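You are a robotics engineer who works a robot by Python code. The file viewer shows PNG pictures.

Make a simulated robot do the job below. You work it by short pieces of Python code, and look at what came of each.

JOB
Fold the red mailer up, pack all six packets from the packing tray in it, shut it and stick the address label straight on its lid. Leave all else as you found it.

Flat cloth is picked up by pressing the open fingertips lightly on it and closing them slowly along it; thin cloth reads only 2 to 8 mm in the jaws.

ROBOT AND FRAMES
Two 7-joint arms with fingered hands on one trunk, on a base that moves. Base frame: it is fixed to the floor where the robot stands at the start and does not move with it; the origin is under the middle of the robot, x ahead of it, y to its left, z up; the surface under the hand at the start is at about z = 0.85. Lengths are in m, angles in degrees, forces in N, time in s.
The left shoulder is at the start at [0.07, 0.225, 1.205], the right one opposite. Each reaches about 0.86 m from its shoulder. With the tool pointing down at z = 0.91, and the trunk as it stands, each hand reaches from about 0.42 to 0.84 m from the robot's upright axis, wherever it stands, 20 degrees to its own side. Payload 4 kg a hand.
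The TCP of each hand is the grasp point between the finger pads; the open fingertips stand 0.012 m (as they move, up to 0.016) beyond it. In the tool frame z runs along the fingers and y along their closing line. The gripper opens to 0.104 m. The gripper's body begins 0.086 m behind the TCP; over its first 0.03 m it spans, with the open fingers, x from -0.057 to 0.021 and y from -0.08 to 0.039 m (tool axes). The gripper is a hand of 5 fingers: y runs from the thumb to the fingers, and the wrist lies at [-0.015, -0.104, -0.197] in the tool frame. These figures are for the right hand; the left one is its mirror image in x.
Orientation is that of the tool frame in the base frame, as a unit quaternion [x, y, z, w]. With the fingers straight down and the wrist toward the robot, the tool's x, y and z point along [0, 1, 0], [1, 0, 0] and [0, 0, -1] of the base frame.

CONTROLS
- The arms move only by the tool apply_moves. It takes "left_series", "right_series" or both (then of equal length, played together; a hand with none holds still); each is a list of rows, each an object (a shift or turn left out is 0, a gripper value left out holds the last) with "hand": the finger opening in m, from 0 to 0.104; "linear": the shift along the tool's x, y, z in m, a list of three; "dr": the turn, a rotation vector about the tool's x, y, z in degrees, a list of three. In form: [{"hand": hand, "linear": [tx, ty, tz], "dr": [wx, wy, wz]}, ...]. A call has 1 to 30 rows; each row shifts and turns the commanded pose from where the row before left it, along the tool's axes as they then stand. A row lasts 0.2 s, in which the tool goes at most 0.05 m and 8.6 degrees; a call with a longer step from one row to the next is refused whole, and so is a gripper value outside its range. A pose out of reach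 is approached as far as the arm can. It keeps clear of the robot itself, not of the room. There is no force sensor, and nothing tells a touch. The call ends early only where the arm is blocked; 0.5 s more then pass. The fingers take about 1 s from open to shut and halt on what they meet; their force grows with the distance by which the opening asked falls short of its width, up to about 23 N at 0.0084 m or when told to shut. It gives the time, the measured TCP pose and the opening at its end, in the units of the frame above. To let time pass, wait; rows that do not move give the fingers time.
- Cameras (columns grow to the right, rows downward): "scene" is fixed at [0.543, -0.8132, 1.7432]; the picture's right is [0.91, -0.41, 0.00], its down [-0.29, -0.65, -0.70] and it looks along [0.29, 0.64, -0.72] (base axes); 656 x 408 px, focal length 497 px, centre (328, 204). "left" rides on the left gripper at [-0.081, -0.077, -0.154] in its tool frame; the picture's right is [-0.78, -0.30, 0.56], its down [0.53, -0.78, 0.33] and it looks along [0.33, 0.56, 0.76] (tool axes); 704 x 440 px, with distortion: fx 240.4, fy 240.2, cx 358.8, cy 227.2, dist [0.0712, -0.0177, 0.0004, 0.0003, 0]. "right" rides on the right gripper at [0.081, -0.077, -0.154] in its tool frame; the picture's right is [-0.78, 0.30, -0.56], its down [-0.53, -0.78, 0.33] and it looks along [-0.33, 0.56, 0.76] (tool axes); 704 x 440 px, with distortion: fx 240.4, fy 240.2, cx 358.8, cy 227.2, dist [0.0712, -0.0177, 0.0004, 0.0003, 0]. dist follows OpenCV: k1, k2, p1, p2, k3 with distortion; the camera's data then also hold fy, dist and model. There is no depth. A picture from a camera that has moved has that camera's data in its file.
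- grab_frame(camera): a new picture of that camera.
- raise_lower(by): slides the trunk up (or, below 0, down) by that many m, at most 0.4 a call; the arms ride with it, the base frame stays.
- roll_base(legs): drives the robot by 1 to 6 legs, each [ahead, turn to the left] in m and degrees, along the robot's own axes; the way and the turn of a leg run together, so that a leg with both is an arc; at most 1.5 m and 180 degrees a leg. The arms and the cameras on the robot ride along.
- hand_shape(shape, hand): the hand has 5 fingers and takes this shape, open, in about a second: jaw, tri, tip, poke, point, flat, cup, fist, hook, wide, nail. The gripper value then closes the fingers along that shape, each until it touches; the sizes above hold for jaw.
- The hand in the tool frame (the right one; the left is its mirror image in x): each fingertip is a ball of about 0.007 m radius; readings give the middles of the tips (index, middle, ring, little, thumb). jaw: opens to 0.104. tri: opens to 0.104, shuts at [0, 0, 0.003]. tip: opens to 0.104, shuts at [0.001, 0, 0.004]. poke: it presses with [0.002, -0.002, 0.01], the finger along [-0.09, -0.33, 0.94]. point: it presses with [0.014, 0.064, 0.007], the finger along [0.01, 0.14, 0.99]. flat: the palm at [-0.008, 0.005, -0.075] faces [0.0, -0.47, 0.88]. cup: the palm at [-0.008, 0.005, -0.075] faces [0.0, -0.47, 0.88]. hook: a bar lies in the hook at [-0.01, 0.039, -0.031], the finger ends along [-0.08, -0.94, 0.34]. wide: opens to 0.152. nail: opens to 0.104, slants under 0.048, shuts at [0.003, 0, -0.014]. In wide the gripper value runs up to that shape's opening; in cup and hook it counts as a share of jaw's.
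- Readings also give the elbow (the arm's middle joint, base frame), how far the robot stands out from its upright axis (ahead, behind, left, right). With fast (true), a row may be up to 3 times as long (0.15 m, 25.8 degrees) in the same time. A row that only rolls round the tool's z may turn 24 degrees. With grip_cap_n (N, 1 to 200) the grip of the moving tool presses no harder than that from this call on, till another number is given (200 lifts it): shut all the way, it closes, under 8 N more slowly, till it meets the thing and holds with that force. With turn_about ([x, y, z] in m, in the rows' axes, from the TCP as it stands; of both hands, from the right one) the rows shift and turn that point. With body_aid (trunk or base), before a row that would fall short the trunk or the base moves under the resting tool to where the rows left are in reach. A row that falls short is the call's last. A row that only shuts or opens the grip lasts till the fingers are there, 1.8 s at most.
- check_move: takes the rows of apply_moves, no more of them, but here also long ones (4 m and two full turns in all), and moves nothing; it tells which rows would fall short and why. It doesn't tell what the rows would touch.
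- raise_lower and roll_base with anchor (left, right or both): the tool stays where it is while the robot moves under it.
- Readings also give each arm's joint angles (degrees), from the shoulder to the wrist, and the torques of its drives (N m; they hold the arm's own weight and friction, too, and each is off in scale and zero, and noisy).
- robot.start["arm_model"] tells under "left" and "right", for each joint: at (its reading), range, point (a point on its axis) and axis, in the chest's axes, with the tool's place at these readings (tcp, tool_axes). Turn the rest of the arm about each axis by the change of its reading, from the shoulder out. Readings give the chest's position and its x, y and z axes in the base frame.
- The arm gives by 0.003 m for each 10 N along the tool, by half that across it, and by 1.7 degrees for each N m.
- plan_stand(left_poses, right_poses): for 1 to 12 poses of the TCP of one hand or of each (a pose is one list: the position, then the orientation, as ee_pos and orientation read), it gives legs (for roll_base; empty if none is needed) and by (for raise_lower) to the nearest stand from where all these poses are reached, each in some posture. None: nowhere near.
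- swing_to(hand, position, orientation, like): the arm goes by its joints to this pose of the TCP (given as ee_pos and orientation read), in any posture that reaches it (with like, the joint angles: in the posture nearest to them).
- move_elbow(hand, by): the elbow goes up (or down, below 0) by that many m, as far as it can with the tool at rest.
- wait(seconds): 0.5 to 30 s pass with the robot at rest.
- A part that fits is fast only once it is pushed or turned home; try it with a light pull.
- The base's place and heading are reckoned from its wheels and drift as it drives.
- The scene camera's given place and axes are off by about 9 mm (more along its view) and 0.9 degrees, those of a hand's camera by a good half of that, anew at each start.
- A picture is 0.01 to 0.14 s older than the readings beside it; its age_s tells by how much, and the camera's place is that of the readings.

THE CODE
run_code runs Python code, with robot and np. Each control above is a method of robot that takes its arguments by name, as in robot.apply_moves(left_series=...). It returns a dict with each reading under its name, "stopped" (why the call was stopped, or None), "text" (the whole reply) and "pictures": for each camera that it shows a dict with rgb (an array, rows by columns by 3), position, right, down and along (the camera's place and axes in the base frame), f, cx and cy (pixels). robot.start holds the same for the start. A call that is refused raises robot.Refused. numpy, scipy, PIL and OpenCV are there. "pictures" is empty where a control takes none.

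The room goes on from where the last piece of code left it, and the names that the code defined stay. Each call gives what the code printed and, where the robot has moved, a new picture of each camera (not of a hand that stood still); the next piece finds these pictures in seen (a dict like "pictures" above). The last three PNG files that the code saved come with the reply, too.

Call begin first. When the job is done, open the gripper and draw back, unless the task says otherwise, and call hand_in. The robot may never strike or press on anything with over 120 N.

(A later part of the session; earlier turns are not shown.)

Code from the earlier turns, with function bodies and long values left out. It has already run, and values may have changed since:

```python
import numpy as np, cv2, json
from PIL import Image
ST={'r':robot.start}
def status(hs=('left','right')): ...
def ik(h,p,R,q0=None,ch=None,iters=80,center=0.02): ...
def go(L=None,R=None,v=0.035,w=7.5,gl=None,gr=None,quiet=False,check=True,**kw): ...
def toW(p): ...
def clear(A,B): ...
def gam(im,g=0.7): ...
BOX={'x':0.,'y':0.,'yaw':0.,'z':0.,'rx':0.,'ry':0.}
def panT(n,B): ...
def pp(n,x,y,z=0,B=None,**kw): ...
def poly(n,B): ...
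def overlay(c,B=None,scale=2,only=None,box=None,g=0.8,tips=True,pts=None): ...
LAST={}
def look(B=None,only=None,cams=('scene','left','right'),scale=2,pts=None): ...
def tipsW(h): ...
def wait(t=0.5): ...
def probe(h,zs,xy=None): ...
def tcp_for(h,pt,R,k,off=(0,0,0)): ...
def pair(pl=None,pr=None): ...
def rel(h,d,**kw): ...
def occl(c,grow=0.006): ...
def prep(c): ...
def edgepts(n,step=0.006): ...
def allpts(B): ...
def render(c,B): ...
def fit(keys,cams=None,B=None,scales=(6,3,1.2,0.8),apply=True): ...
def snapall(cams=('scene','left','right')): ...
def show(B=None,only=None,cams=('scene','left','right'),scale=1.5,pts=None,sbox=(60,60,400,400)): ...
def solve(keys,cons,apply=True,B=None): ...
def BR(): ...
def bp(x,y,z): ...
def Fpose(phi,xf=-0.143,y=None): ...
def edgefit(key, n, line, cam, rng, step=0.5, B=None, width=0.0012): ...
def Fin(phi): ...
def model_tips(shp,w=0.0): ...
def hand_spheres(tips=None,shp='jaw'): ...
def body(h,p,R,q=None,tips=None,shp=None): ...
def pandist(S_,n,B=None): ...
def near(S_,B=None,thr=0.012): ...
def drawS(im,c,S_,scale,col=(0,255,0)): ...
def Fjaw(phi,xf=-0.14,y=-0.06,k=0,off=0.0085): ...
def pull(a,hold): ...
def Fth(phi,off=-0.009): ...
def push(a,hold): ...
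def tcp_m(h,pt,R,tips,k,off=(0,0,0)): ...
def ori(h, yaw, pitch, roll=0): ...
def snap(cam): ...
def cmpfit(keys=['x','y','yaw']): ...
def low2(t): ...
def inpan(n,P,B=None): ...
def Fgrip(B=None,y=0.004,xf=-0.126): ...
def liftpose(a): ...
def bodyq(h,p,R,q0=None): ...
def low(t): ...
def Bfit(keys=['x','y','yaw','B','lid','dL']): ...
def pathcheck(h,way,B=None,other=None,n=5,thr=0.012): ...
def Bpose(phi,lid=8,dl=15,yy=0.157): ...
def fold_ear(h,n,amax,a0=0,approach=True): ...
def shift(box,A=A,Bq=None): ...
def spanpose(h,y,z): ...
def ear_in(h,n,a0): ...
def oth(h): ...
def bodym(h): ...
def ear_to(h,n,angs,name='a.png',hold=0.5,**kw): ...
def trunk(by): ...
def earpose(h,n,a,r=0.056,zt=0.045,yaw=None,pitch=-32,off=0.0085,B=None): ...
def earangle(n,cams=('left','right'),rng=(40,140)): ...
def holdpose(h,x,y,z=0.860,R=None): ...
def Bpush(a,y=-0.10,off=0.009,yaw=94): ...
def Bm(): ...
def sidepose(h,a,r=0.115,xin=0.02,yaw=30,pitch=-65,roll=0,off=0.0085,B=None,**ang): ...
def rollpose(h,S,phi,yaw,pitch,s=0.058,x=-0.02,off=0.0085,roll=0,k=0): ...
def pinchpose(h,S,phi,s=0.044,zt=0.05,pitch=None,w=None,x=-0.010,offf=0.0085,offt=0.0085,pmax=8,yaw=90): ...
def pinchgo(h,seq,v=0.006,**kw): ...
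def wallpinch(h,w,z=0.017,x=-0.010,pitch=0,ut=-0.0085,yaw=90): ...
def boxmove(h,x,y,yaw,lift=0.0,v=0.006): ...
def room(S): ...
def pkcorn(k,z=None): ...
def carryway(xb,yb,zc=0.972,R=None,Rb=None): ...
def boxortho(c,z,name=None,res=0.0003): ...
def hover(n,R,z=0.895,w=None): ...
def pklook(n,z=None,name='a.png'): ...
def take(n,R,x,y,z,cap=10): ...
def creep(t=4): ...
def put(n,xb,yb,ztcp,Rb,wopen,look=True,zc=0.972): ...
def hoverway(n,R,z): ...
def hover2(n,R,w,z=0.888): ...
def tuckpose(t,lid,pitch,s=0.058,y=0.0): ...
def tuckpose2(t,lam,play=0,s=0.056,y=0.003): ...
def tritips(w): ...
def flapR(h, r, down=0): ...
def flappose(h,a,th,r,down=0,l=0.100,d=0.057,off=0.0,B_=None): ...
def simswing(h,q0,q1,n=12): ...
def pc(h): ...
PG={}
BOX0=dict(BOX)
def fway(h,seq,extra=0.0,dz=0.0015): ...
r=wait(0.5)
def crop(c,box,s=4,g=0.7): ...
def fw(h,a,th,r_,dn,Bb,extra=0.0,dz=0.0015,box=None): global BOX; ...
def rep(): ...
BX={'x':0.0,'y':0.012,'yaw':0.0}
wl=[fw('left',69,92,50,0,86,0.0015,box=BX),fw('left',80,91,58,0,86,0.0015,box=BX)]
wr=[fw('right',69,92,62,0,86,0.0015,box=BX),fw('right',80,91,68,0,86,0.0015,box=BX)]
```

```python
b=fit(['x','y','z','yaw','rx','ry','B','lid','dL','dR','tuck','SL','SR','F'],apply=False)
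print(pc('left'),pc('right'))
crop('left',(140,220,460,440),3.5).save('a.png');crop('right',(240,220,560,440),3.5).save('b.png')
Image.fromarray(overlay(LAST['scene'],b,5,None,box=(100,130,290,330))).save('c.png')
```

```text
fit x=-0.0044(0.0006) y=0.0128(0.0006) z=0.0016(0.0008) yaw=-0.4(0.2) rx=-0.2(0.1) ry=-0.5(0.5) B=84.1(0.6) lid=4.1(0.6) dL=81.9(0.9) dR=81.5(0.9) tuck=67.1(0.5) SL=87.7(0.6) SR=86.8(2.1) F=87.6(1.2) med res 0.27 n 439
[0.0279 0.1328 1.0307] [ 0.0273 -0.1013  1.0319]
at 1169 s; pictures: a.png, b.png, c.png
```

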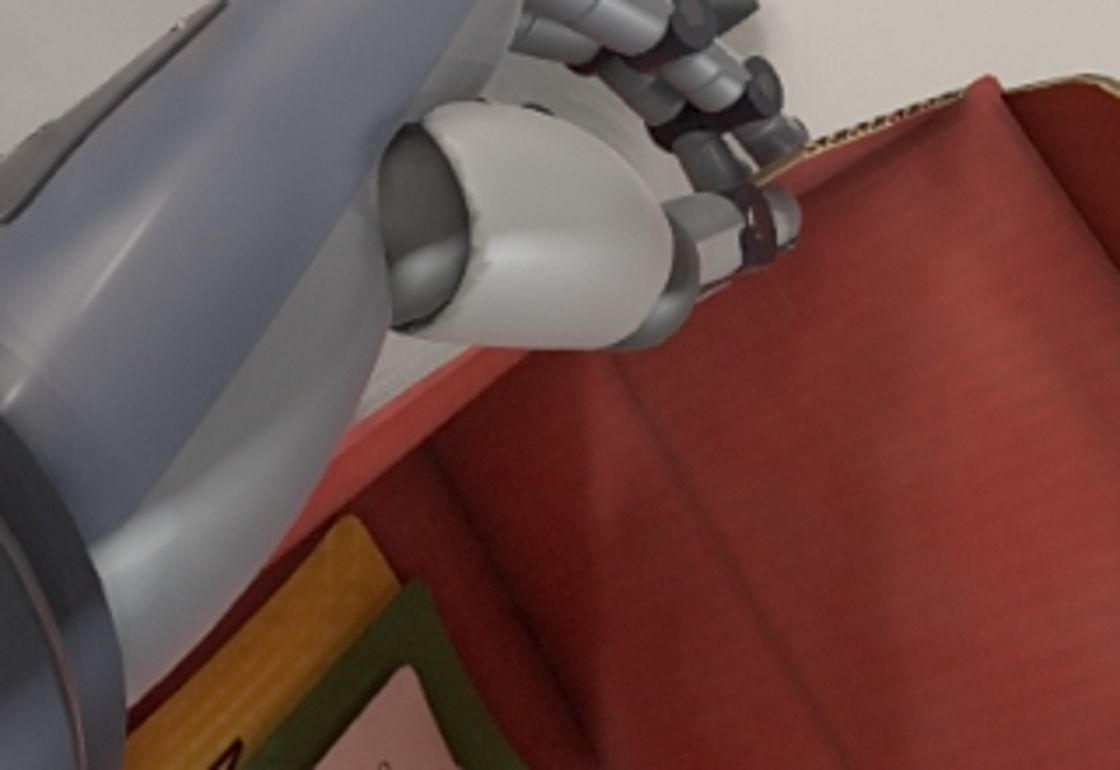

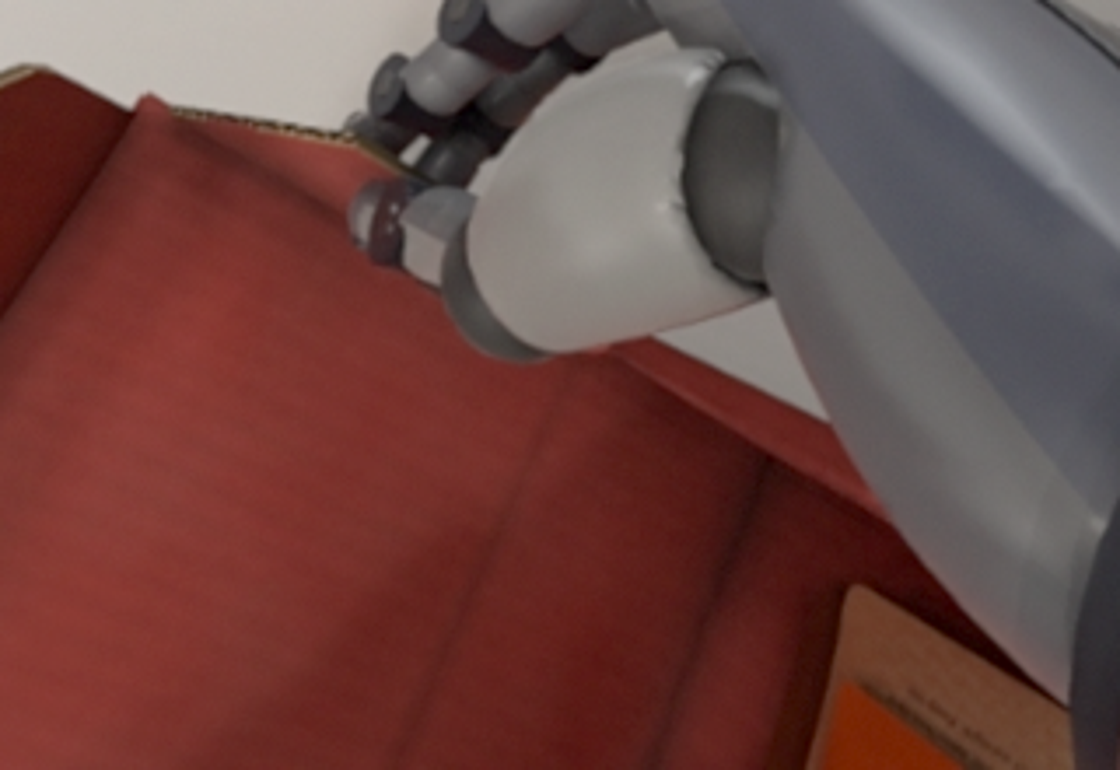

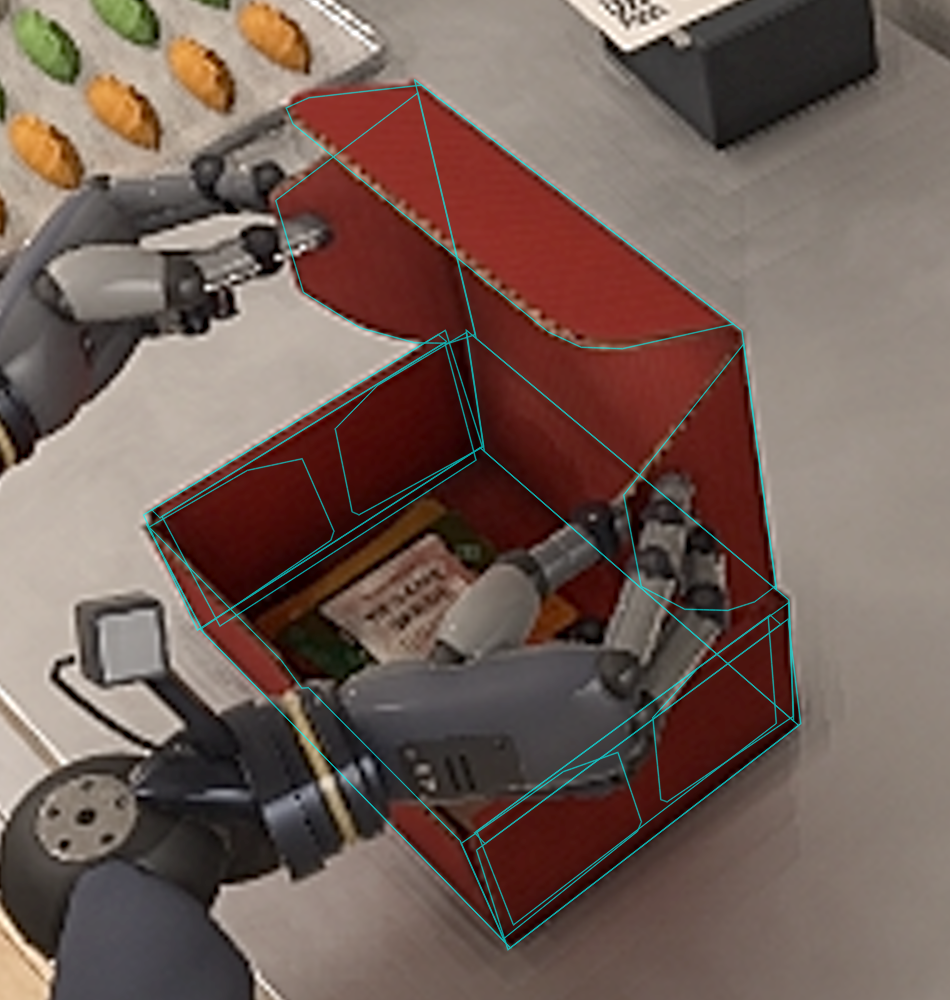

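```python
BX={'x':-0.002,'y':0.012,'yaw':0.0}
wl=[fw('left',87,90,62,0,86,0.003,box=BX),fw('left',94,90,65,0,86,0.004,box=BX)]
wr=[fw('right',87,90,70,0,86,0.003,box=BX),fw('right',94,90,71,0,86,0.004,box=BX)]
go(L=wl,R=wr,v=0.008,w=3)
BOX.update(dL=94,dR=94);snapall();fit(['x','y','yaw','B','lid','dL','dR','tuck']);rep()
print(pc('left'),pc('right'),np.linalg.norm(pc('left')-pc('right')))
show(scale=1.3,sbox=(80,100,330,340))
```

```text
left pos [0.0203 0.1201 1.0264] err mm [-0.8  7.7 -3.4] ang 1.3 w 0.0002 tri q [-2.7, 3.8, -27.9, 116.3, -65.8, -47.6, 149.1]
right pos [ 0.0224 -0.0943  1.0309] err mm [-1.8 -6.5  0.5] ang 1.3 w 0.0001 tri q [25.9, 24.0, -63.3, 112.6, 125.2, 86.5, -11.4]
fit x=-0.0042(0.0004) y=0.0124(0.0003) yaw=-0.1(0.2) B=84.4(0.5) lid=5.2(0.6) dL=92.4(0.7) dR=95.8(0.8) tuck=66.5(0.3) med res 0.51 n 446
left pinch in flap [ 0.2529  0.1644 -0.002 ] elbow [-0.4582  0.2493  0.9129]
right pinch in flap [ 0.2555 -0.163   0.0001] elbow [-0.3275 -0.3361  0.9712]
wall 0.307 sill 0.271 card 0.471 tray 1.000 arms clear 0.065 theta 90.4
[0.0232 0.119  1.0271] [ 0.0244 -0.0888  1.0298] 0.20786020766091926
at 1170 s; pictures: scene, right, left, a.png, b.png, c.png
```

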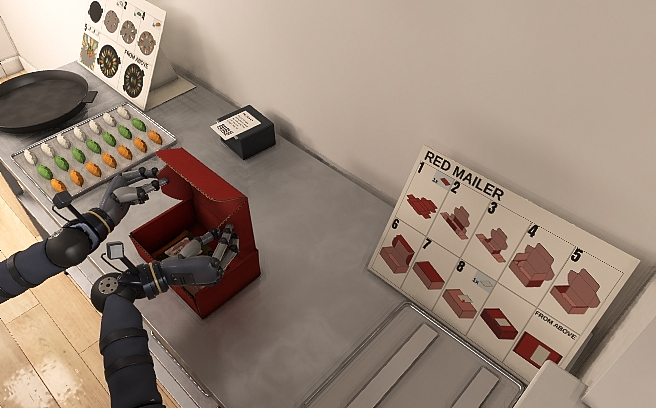

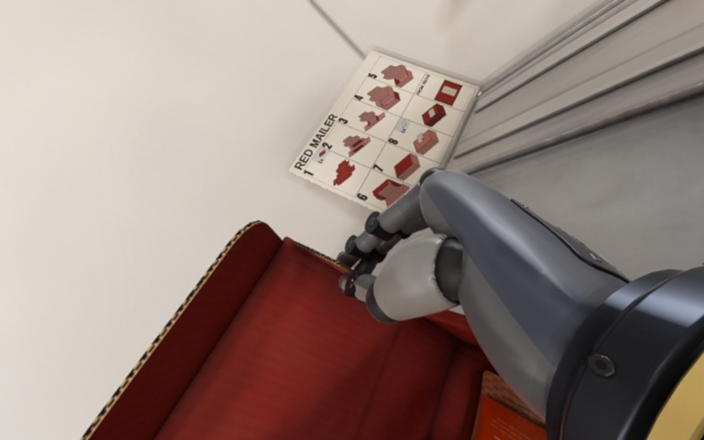

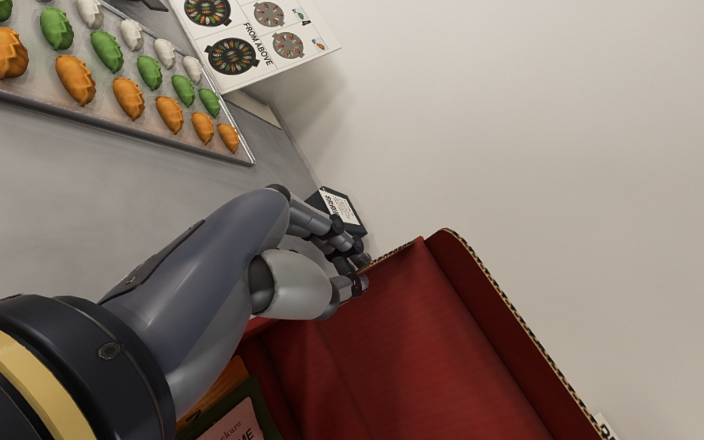

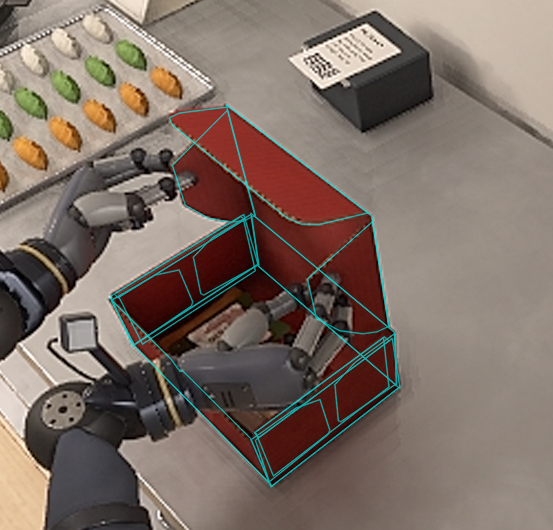

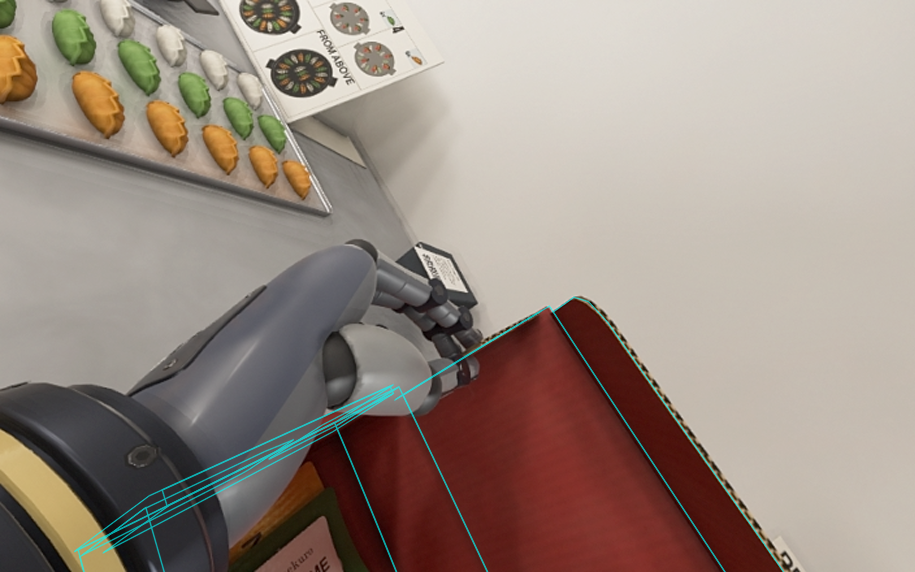

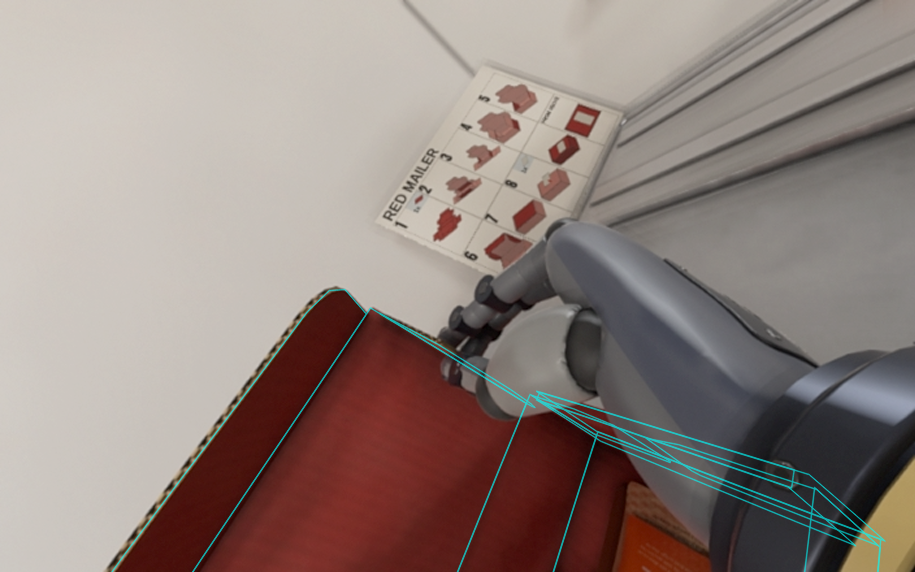

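```python
BX={'x':-0.002,'y':0.012,'yaw':0.0}
def lidway(ths):
    wl=[];wr=[]
    for th,dn,Bb in ths:
        wl.append(fw('left',94,th,65,dn,Bb,0.004,box=BX));wr.append(fw('right',94,th,69,dn,Bb,0.004,box=BX))
    return wl,wr
T=[(80,2,87),(68,5,88),(58,9,89),(50,12,89),(45,14,89)]
wl,wr=lidway(T)
for (th,dn,Bb),a,b_ in zip(T,wl,wr):
    b=dict(BOX,dL=94,dR=94,B=Bb,lid=180-Bb-th,**BX);o=[]
    SS={}
    for h,(p,R) in [('left',a),('right',b_)]:
        s_=1 if h=='left' else -1
        q,e,ea,mg=ik(h,p,R,center=0.002,iters=30);SS[h]=body(h,p+[0,s_*0.006,0],R,q);o.append((np.round(p,3),round(mg),near(SS[h],b,0.01)))
    print(th,o,'%.3f'%clear(SS['left'],SS['right']))
go(L=wl[:2],R=wr[:2],v=0.008,w=3)
BOX.update(B=88,lid=24);snapall();fit(['x','y','yaw','B','lid','dL','dR','tuck']);rep()
print(pc('left'),pc('right'),np.linalg.norm(pc('left')-pc('right')))
show(scale=1.3,sbox=(80,100,330,340))
```

```text
80 [(array([0.003, 0.112, 1.019]), 25, ['dL -5#71']), (array([ 0.006, -0.088,  1.02 ]), 28, ['dR -6#35'])] 0.072
68 [(array([-0.015,  0.112,  1.002]), 24, ['dL -5#71']), (array([-0.012, -0.088,  1.004]), 26, ['dR -6#35'])] 0.073
58 [(array([-0.027,  0.112,  0.986]), 23, ['dL -5#71']), (array([-0.025, -0.088,  0.988]), 25, ['dR -6#35'])] 0.072
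50 [(array([-0.034,  0.112,  0.971]), 23, ['dL -5#72']), (array([-0.032, -0.088,  0.974]), 25, ['dR -6#35'])] 0.071
45 [(array([-0.037,  0.112,  0.962]), 23, ['dL -5#72']), (array([-0.035, -0.088,  0.965]), 25, ['dR -7#35'])] 0.070
left pos [-0.0153  0.1195  1.0054] err mm [-0.5  7.2  3.4] ang 1.7 w 0.0002 tri q [-7.0, 8.2, -32.3, 120.0, -66.8, -52.7, 150.0]
right pos [-0.0139 -0.0934  1.0045] err mm [-1.8 -5.6  0.8] ang 1.5 w 0.0001 tri q [22.1, 27.0, -66.1, 117.3, 125.5, 88.3, -12.6]
fit x=-0.0038(0.0004) y=0.0125(0.0004) yaw=-0.1(0.2) B=89.1(1.1) lid=19.0(1.5) dL=93.5(0.8) dR=-79.8(0.8) tuck=64.5(0.6) med res 0.70 n 445
left pinch in flap [ 0.2535  0.1645 -0.0031] elbow [-0.4821  0.2704  0.9202]
right pinch in flap [ 0.2544 -0.0499  0.0043] elbow [-0.3487 -0.3505  0.9669]
wall 0.291 sill 0.256 card 0.496 tray 1.000 arms clear 0.072 theta 71.9
[-0.0116  0.1192  1.0048] [-0.0115 -0.0885  1.0059] 0.20768079803725556
at 1172 s; pictures: scene, right, left, a.png, b.png, c.png
```

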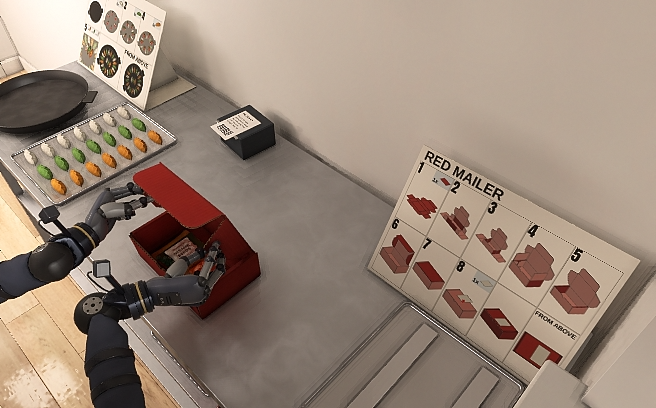

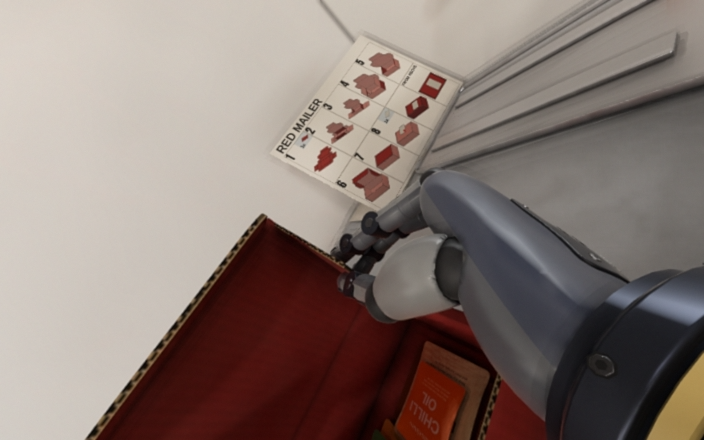

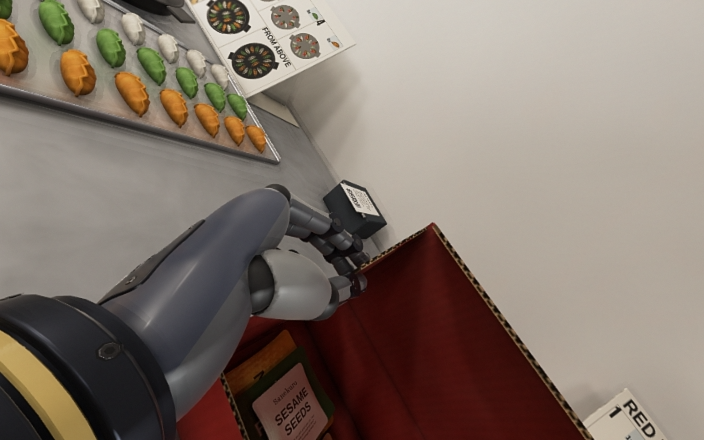

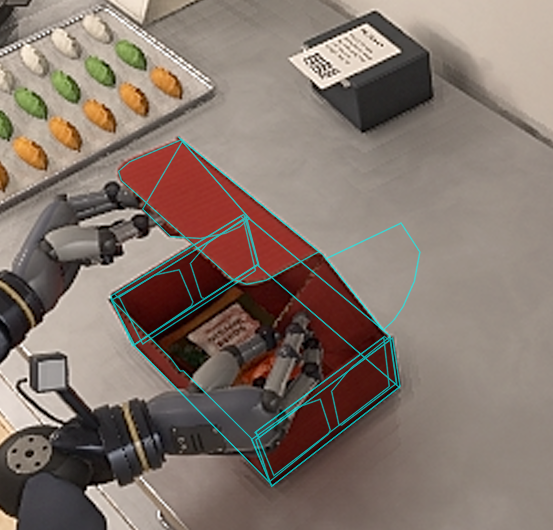

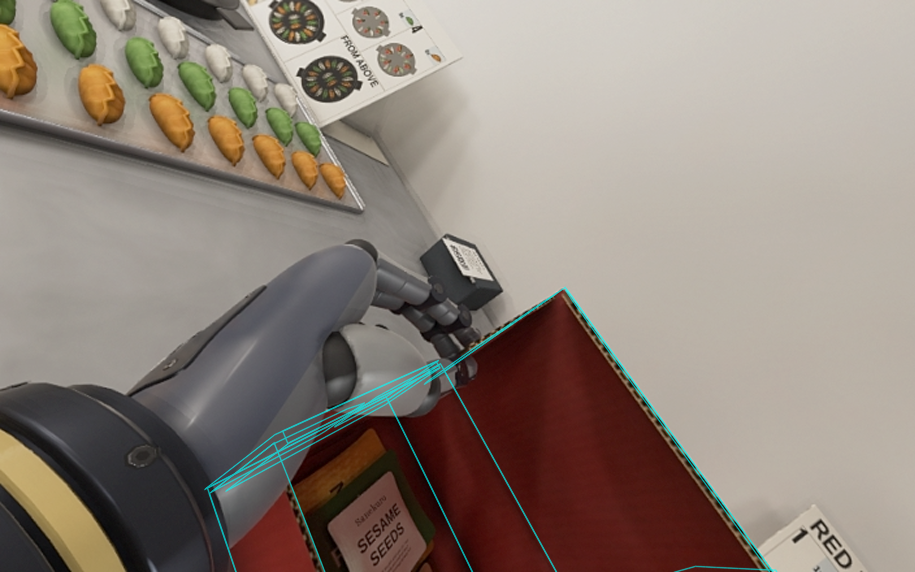

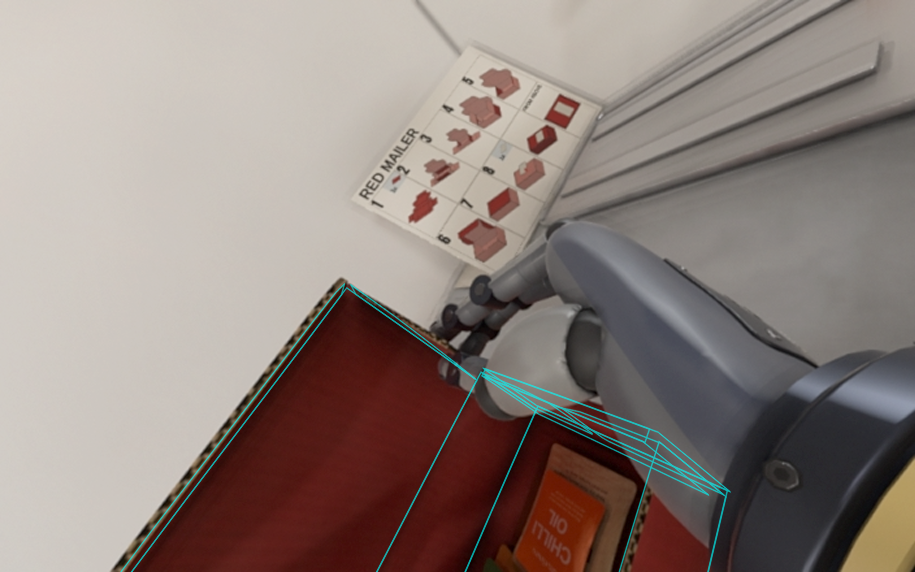

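```python
BOX.update(dR=95);fit(['x','y','yaw','B','lid','dL','tuck'])
crop('scene',(110,150,230,270),8,0.55).save('a.png');crop('scene',(170,210,280,330),8,0.55).save('b.png')
Image.fromarray(overlay(LAST['scene'],None,8,None,box=(110,150,230,270))).save('c.png')
```

```text
fit x=-0.0041(0.0004) y=0.0120(0.0004) yaw=-0.2(0.2) B=90.0(0.5) lid=17.6(0.7) dL=93.2(0.7) tuck=65.3(0.4) med res 0.53 n 458
at 1172 s; pictures: a.png, b.png, c.png
```

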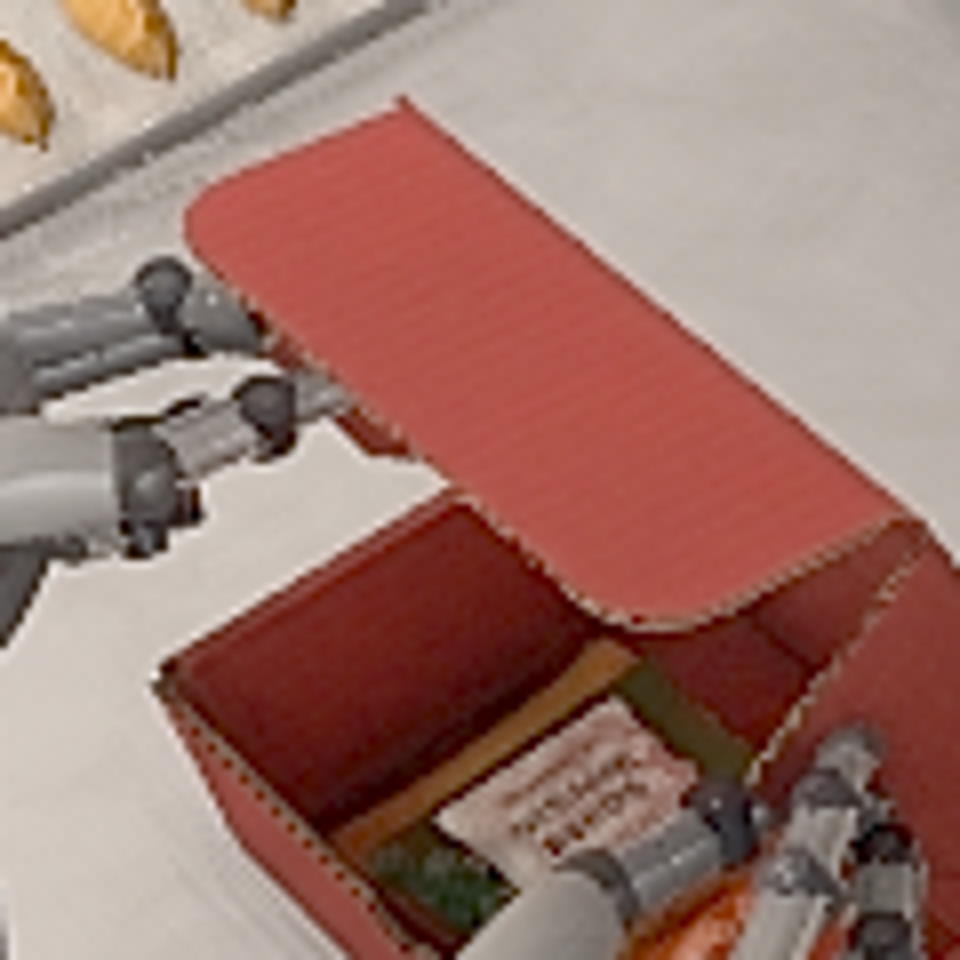

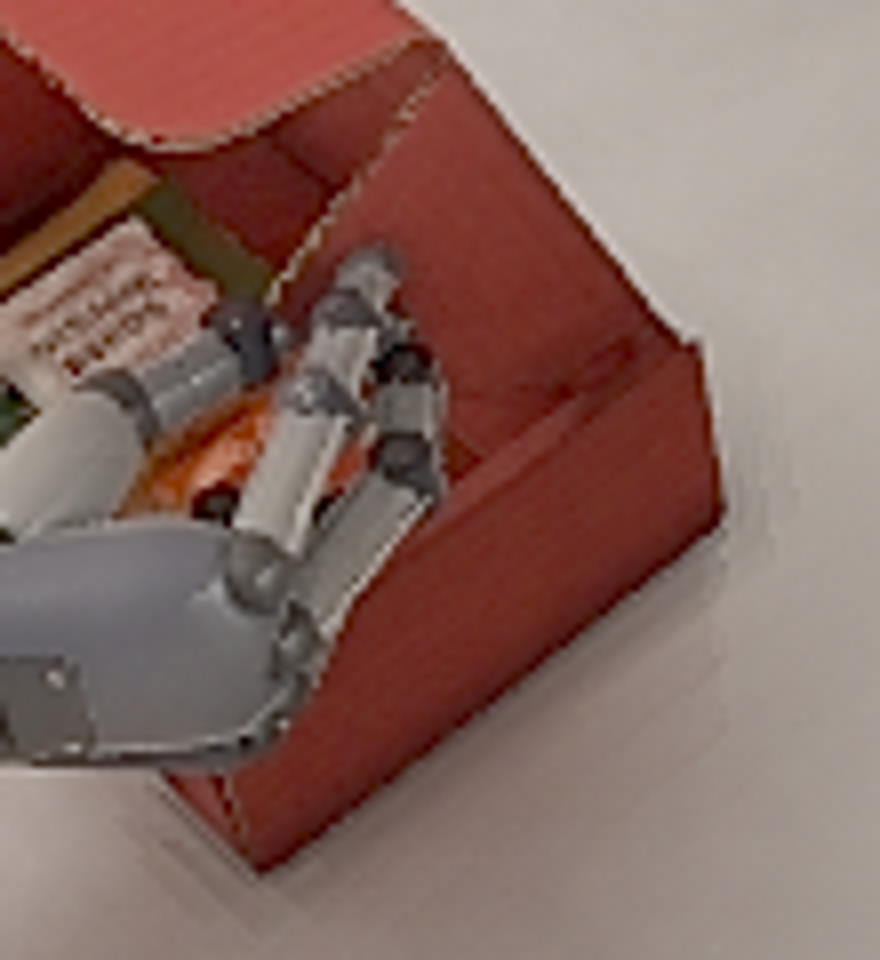

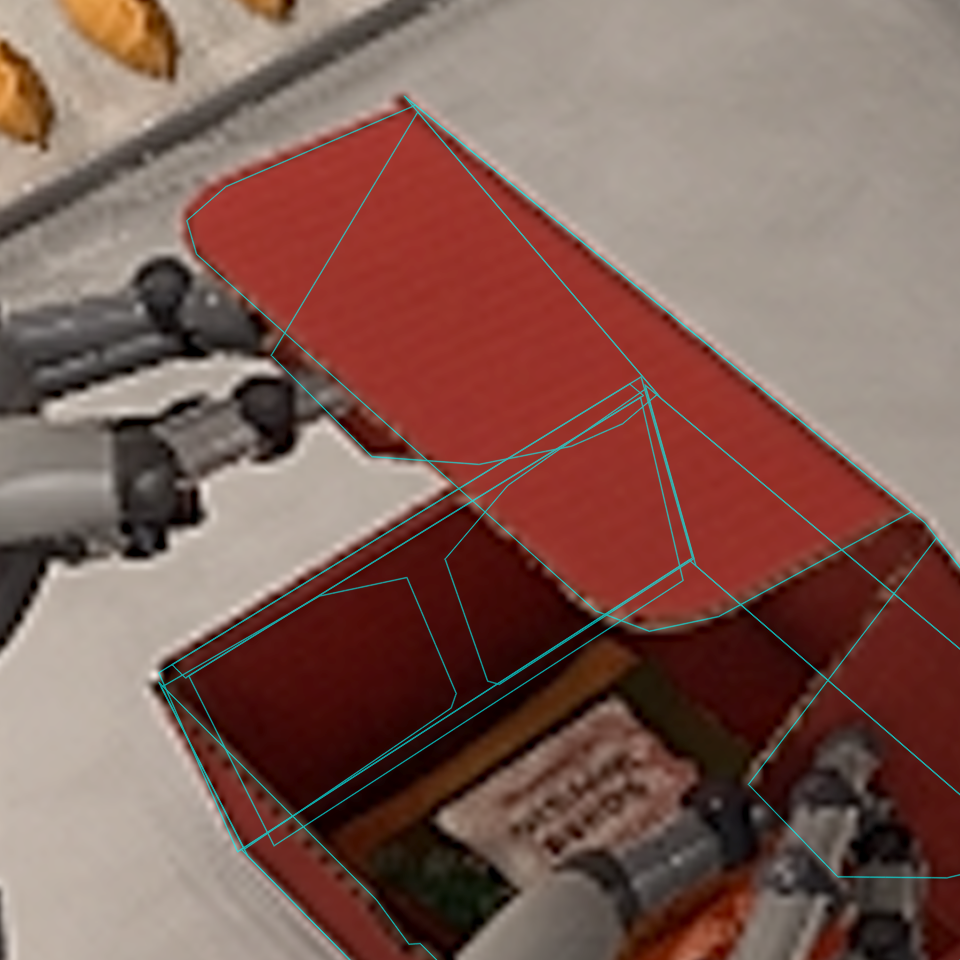

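```python
def lidstep(th,dn,Bb=90,rl=68,rr=67,ex=0.0045):
    go(L=[fw('left',94,th,rl,dn,Bb,ex,box=BX)],R=[fw('right',94,th,rr,dn,Bb,ex,box=BX)],v=0.008,w=3)
    print(pc('left'),pc('right'),np.linalg.norm(pc('left')-pc('right')),ST['r']['left_joint torques'],ST['r']['right_joint torques'])
lidstep(68,6)
lidstep(62,9)
lidstep(57,11)
BOX.update(B=90,lid=30);snapall();fit(['x','y','yaw','B','lid','dL','tuck']);rep()
show(scale=1.3,sbox=(80,100,330,340))
```

```text
left pos [-0.0179  0.117   1.003 ] err mm [-0.3  5.3  1. ] ang 1.3 w 0.0002 tri q [-6.6, 7.0, -33.7, 119.7, -68.4, -56.4, 149.2]
right pos [-0.0161 -0.0941  1.0056] err mm [-1.2 -6.6  1.8] ang 1.9 w 0.0001 tri q [22.1, 28.4, -66.2, 119.0, 126.7, 87.2, -13.8]
[-0.0142  0.1167  1.0021] [-0.0143 -0.0908  1.0038] 0.20755930179151502 [1.46, -2.11, -4.09, 3.32, 0.68, 2.35, -0.52] [6.65, -3.79, -2.12, 4.57, 0.42, -2.9, -0.67]
left pos [-0.025   0.1173  0.9935] err mm [-0.4  5.6  1. ] ang 1.3 w 0.0002 tri q [-6.6, 8.2, -35.3, 120.6, -66.2, -59.8, 146.6]
right pos [-0.0229 -0.0947  0.9975] err mm [-0.9 -7.2  3. ] ang 2.2 w 0.0001 tri q [21.3, 28.3, -66.5, 119.6, 127.6, 88.3, -15.6]
[-0.0216  0.117   0.993 ] [-0.0211 -0.0914  0.9948] 0.20840631600347603 [1.08, -2.54, -4.32, 2.98, 0.73, 2.02, -0.47] [5.65, -3.22, -2.45, 4.04, 0.56, -2.69, -0.85]
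left pos [-0.03    0.1171  0.9843] err mm [-0.4  5.4  0.4] ang 1.6 w 0.0002 tri q [-7.1, 8.6, -36.0, 120.6, -66.0, -61.2, 145.8]
right pos [-0.0284 -0.095   0.9876] err mm [-1.2 -7.5  1.4] ang 1.6 w 0.0001 tri q [20.6, 28.9, -66.6, 120.3, 129.1, 88.5, -16.9]
[-0.0264  0.117   0.9841] [-0.0262 -0.0906  0.9868] 0.20754812998728642 [1.05, -2.53, -3.89, 2.97, 1.17, 1.87, -0.54] [6.32, -3.23, -1.15, 4.56, 0.2, -2.62, -0.7]
fit x=-0.0054(0.0004) y=0.0126(0.0003) yaw=-0.1(0.2) B=89.0(0.3) lid=29.9(0.3) dL=95.1(0.7) tuck=64.3(0.9) med res 0.45 n 462
left pinch in flap [ 0.251   0.1666 -0.0026] elbow [-0.4851  0.275   0.9148]
right pinch in flap [ 0.253  -0.1651 -0.0013] elbow [-0.3574 -0.358   0.9685]
wall 0.282 sill 0.246 card 0.507 tray 1.000 arms clear 0.066 theta 61.1
at 1174 s; pictures: scene, right, left, a.png, b.png, c.png
```

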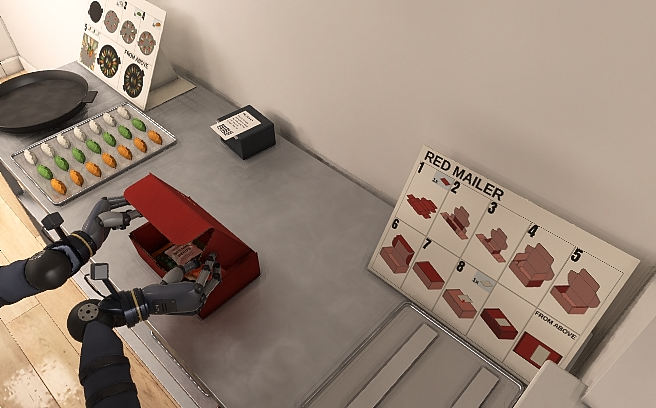

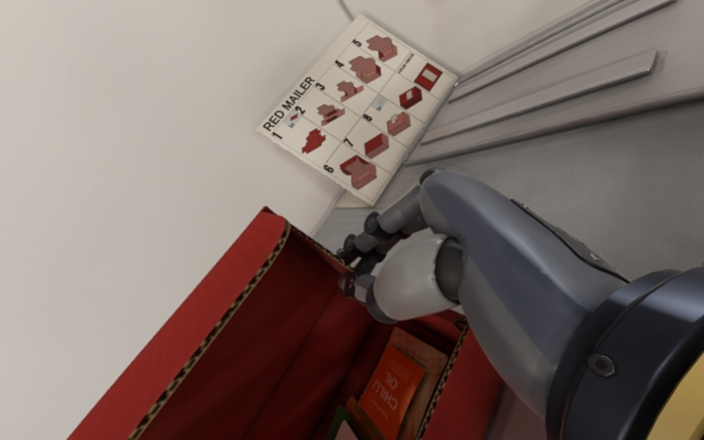

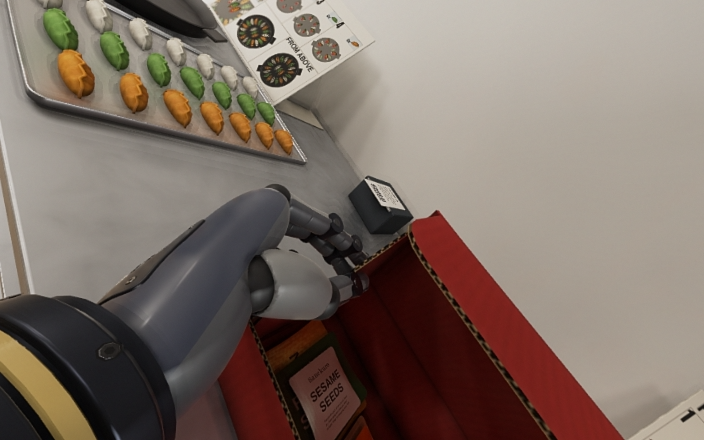

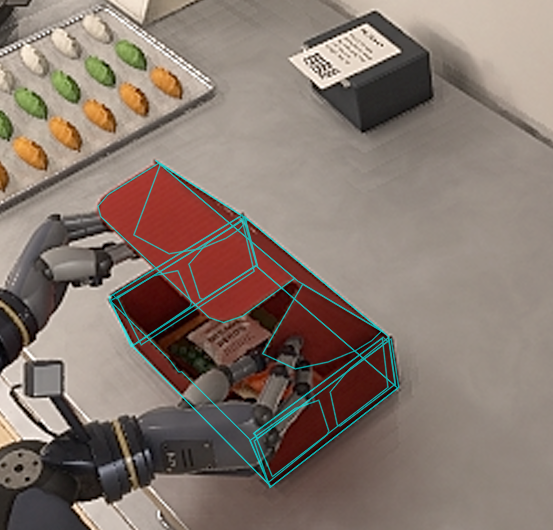

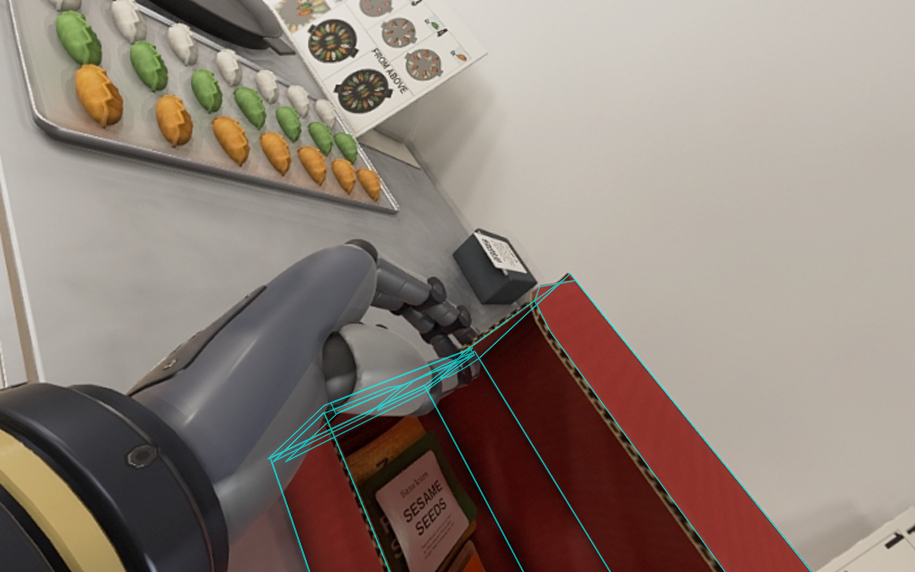

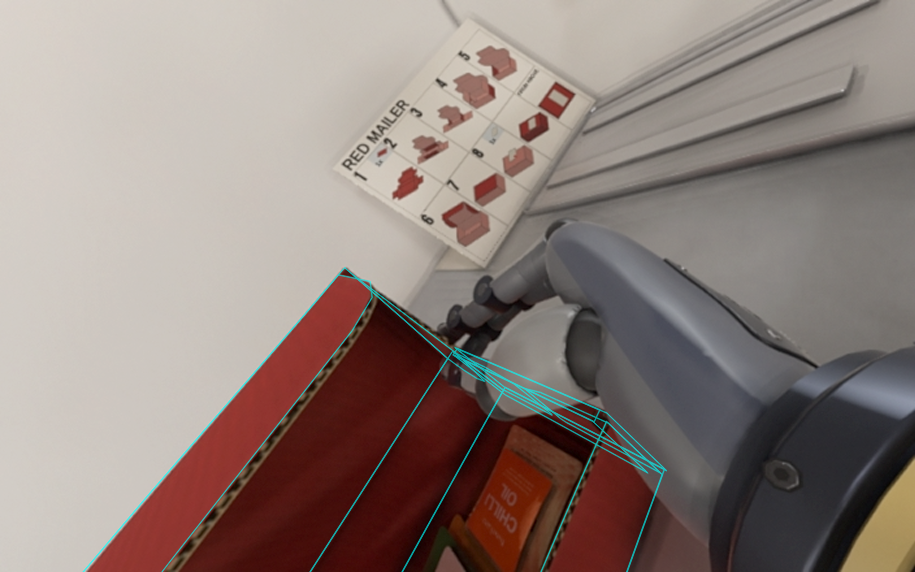

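```python
for th,dn in [(50,16),(45,20),(40,24),(36,28),(32,32)]:
    b=dict(BOX,dL=94,dR=94,B=90,lid=90-th-3);o=[];SS={}
    for h,rr in [('left',68),('right',67)]:
        p,R=fw(h,94,th,rr,dn,90,0.0045,box=BX)
        s_=1 if h=='left' else -1
        q,e,ea,mg=ik(h,p,R,center=0.002,iters=30);SS[h]=body(h,p+[0,s_*0.006,0.002],R,q);o.append((np.round(p,3),round(mg),near(SS[h],b,0.015)))
    print(th,o,'%.3f'%clear(SS['left'],SS['right']))
lidstep(50,16)
lidstep(44,21)
BOX.update(B=90,lid=42);snapall();fit(['x','y','yaw','B','lid','tuck']);rep()
show(scale=1.3,sbox=(80,100,330,340))
```

```text
50 [(array([-0.035,  0.112,  0.971]), 22, ['dL -4#72']), (array([-0.033, -0.087,  0.974]), 23, ['dR -5#35'])] 0.064
45 [(array([-0.038,  0.112,  0.962]), 22, ['dL -4#72']), (array([-0.036, -0.087,  0.965]), 22, ['dR -5#35'])] 0.062
40 [(array([-0.04 ,  0.112,  0.953]), 22, ['tuck 7#65', 'eFL 12#44', 'dL -4#72', 'SL 10#44', 'TL 9#44', 'IL 9#44']), (array([-0.039, -0.087,  0.955]), 22, ['tuck 4#65', 'eFR 15#44', 'dR -5#35', 'SR 13#44', 'TR 11#44', 'IR 11#44'])] 0.059
36 [(array([-0.042,  0.112,  0.945]), 22, ['F 13#51', 'tuck -4#65', 'eFL 5#44', 'dL -4#72', 'SL 3#44', 'TL 1#44', 'IL 1#44']), (array([-0.04 , -0.087,  0.948]), 22, ['tuck -6#65', 'eFR 7#44', 'dR -6#35', 'SR 6#44', 'TR 3#44', 'IR 3#44'])] 0.055
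32 [(array([-0.042,  0.112,  0.937]), 22, ['F 10#51', 'tuck -14#65', 'eFL -3#44', 'dL -4#72', 'SL -2#44', 'TL -7#44', 'IL -6#44']), (array([-0.041, -0.087,  0.94 ]), 20, ['F 13#51', 'tuck -15#65', 'eFR 0#44', 'dR -6#35', 'SR 0#43', 'TR -4#44', 'IR -4#44'])] 0.050
left pos [-0.0368  0.116   0.9732] err mm [-1.5  4.3  1.8] ang 1.4 w 0.0002 tri q [-5.2, 11.1, -38.9, 121.7, -61.1, -67.5, 141.9]
right pos [-0.0334 -0.0933  0.976 ] err mm [-0.3 -5.9  2. ] ang 2.1 w 0.0001 tri q [20.3, 28.4, -66.5, 121.2, 132.1, 90.7, -20.8]
[-0.0334  0.1157  0.9727] [-0.0313 -0.0891  0.9748] 0.20482148494930583 [0.75, -1.62, -3.35, 3.05, 1.37, 1.55, -0.56] [6.36, -3.38, -1.52, 4.06, 0.56, -2.61, -0.84]
left pos [-0.0401  0.1154  0.9636] err mm [-1.3  3.8  3.3] ang 1.5 w 0.0007 tri q [-2.9, 13.1, -41.1, 122.5, -56.6, -73.0, 138.3]
right pos [-0.0382 -0.0921  0.9665] err mm [-1.3 -4.7  3.5] ang 2.0 w 0.0001 tri q [20.4, 27.6, -66.0, 122.1, 136.0, 93.0, -25.1]
[-0.0367  0.1152  0.9634] [-0.0355 -0.0884  0.9661] 0.20369019063908023 [0.94, -1.22, -2.92, 2.28, 1.66, 1.25, -0.61] [6.92, -3.77, -1.06, 3.72, 0.42, -2.33, -0.66]
fit x=-0.0041(0.0003) y=0.0124(0.0003) yaw=-0.0(0.1) B=89.9(0.3) lid=39.7(0.3) tuck=61.8(0.9) med res 0.37 n 435
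left pinch in flap [ 0.2511  0.1689 -0.0013] elbow [-0.4616  0.2995  0.9197]
right pinch in flap [ 0.2523 -0.1664  0.0009] elbow [-0.3559 -0.3525  0.9673]
wall 0.287 sill 0.253 card 0.509 tray 1.000 arms clear 0.056 theta 50.3
at 1176 s; pictures: scene, right, left, a.png, b.png, c.png
```

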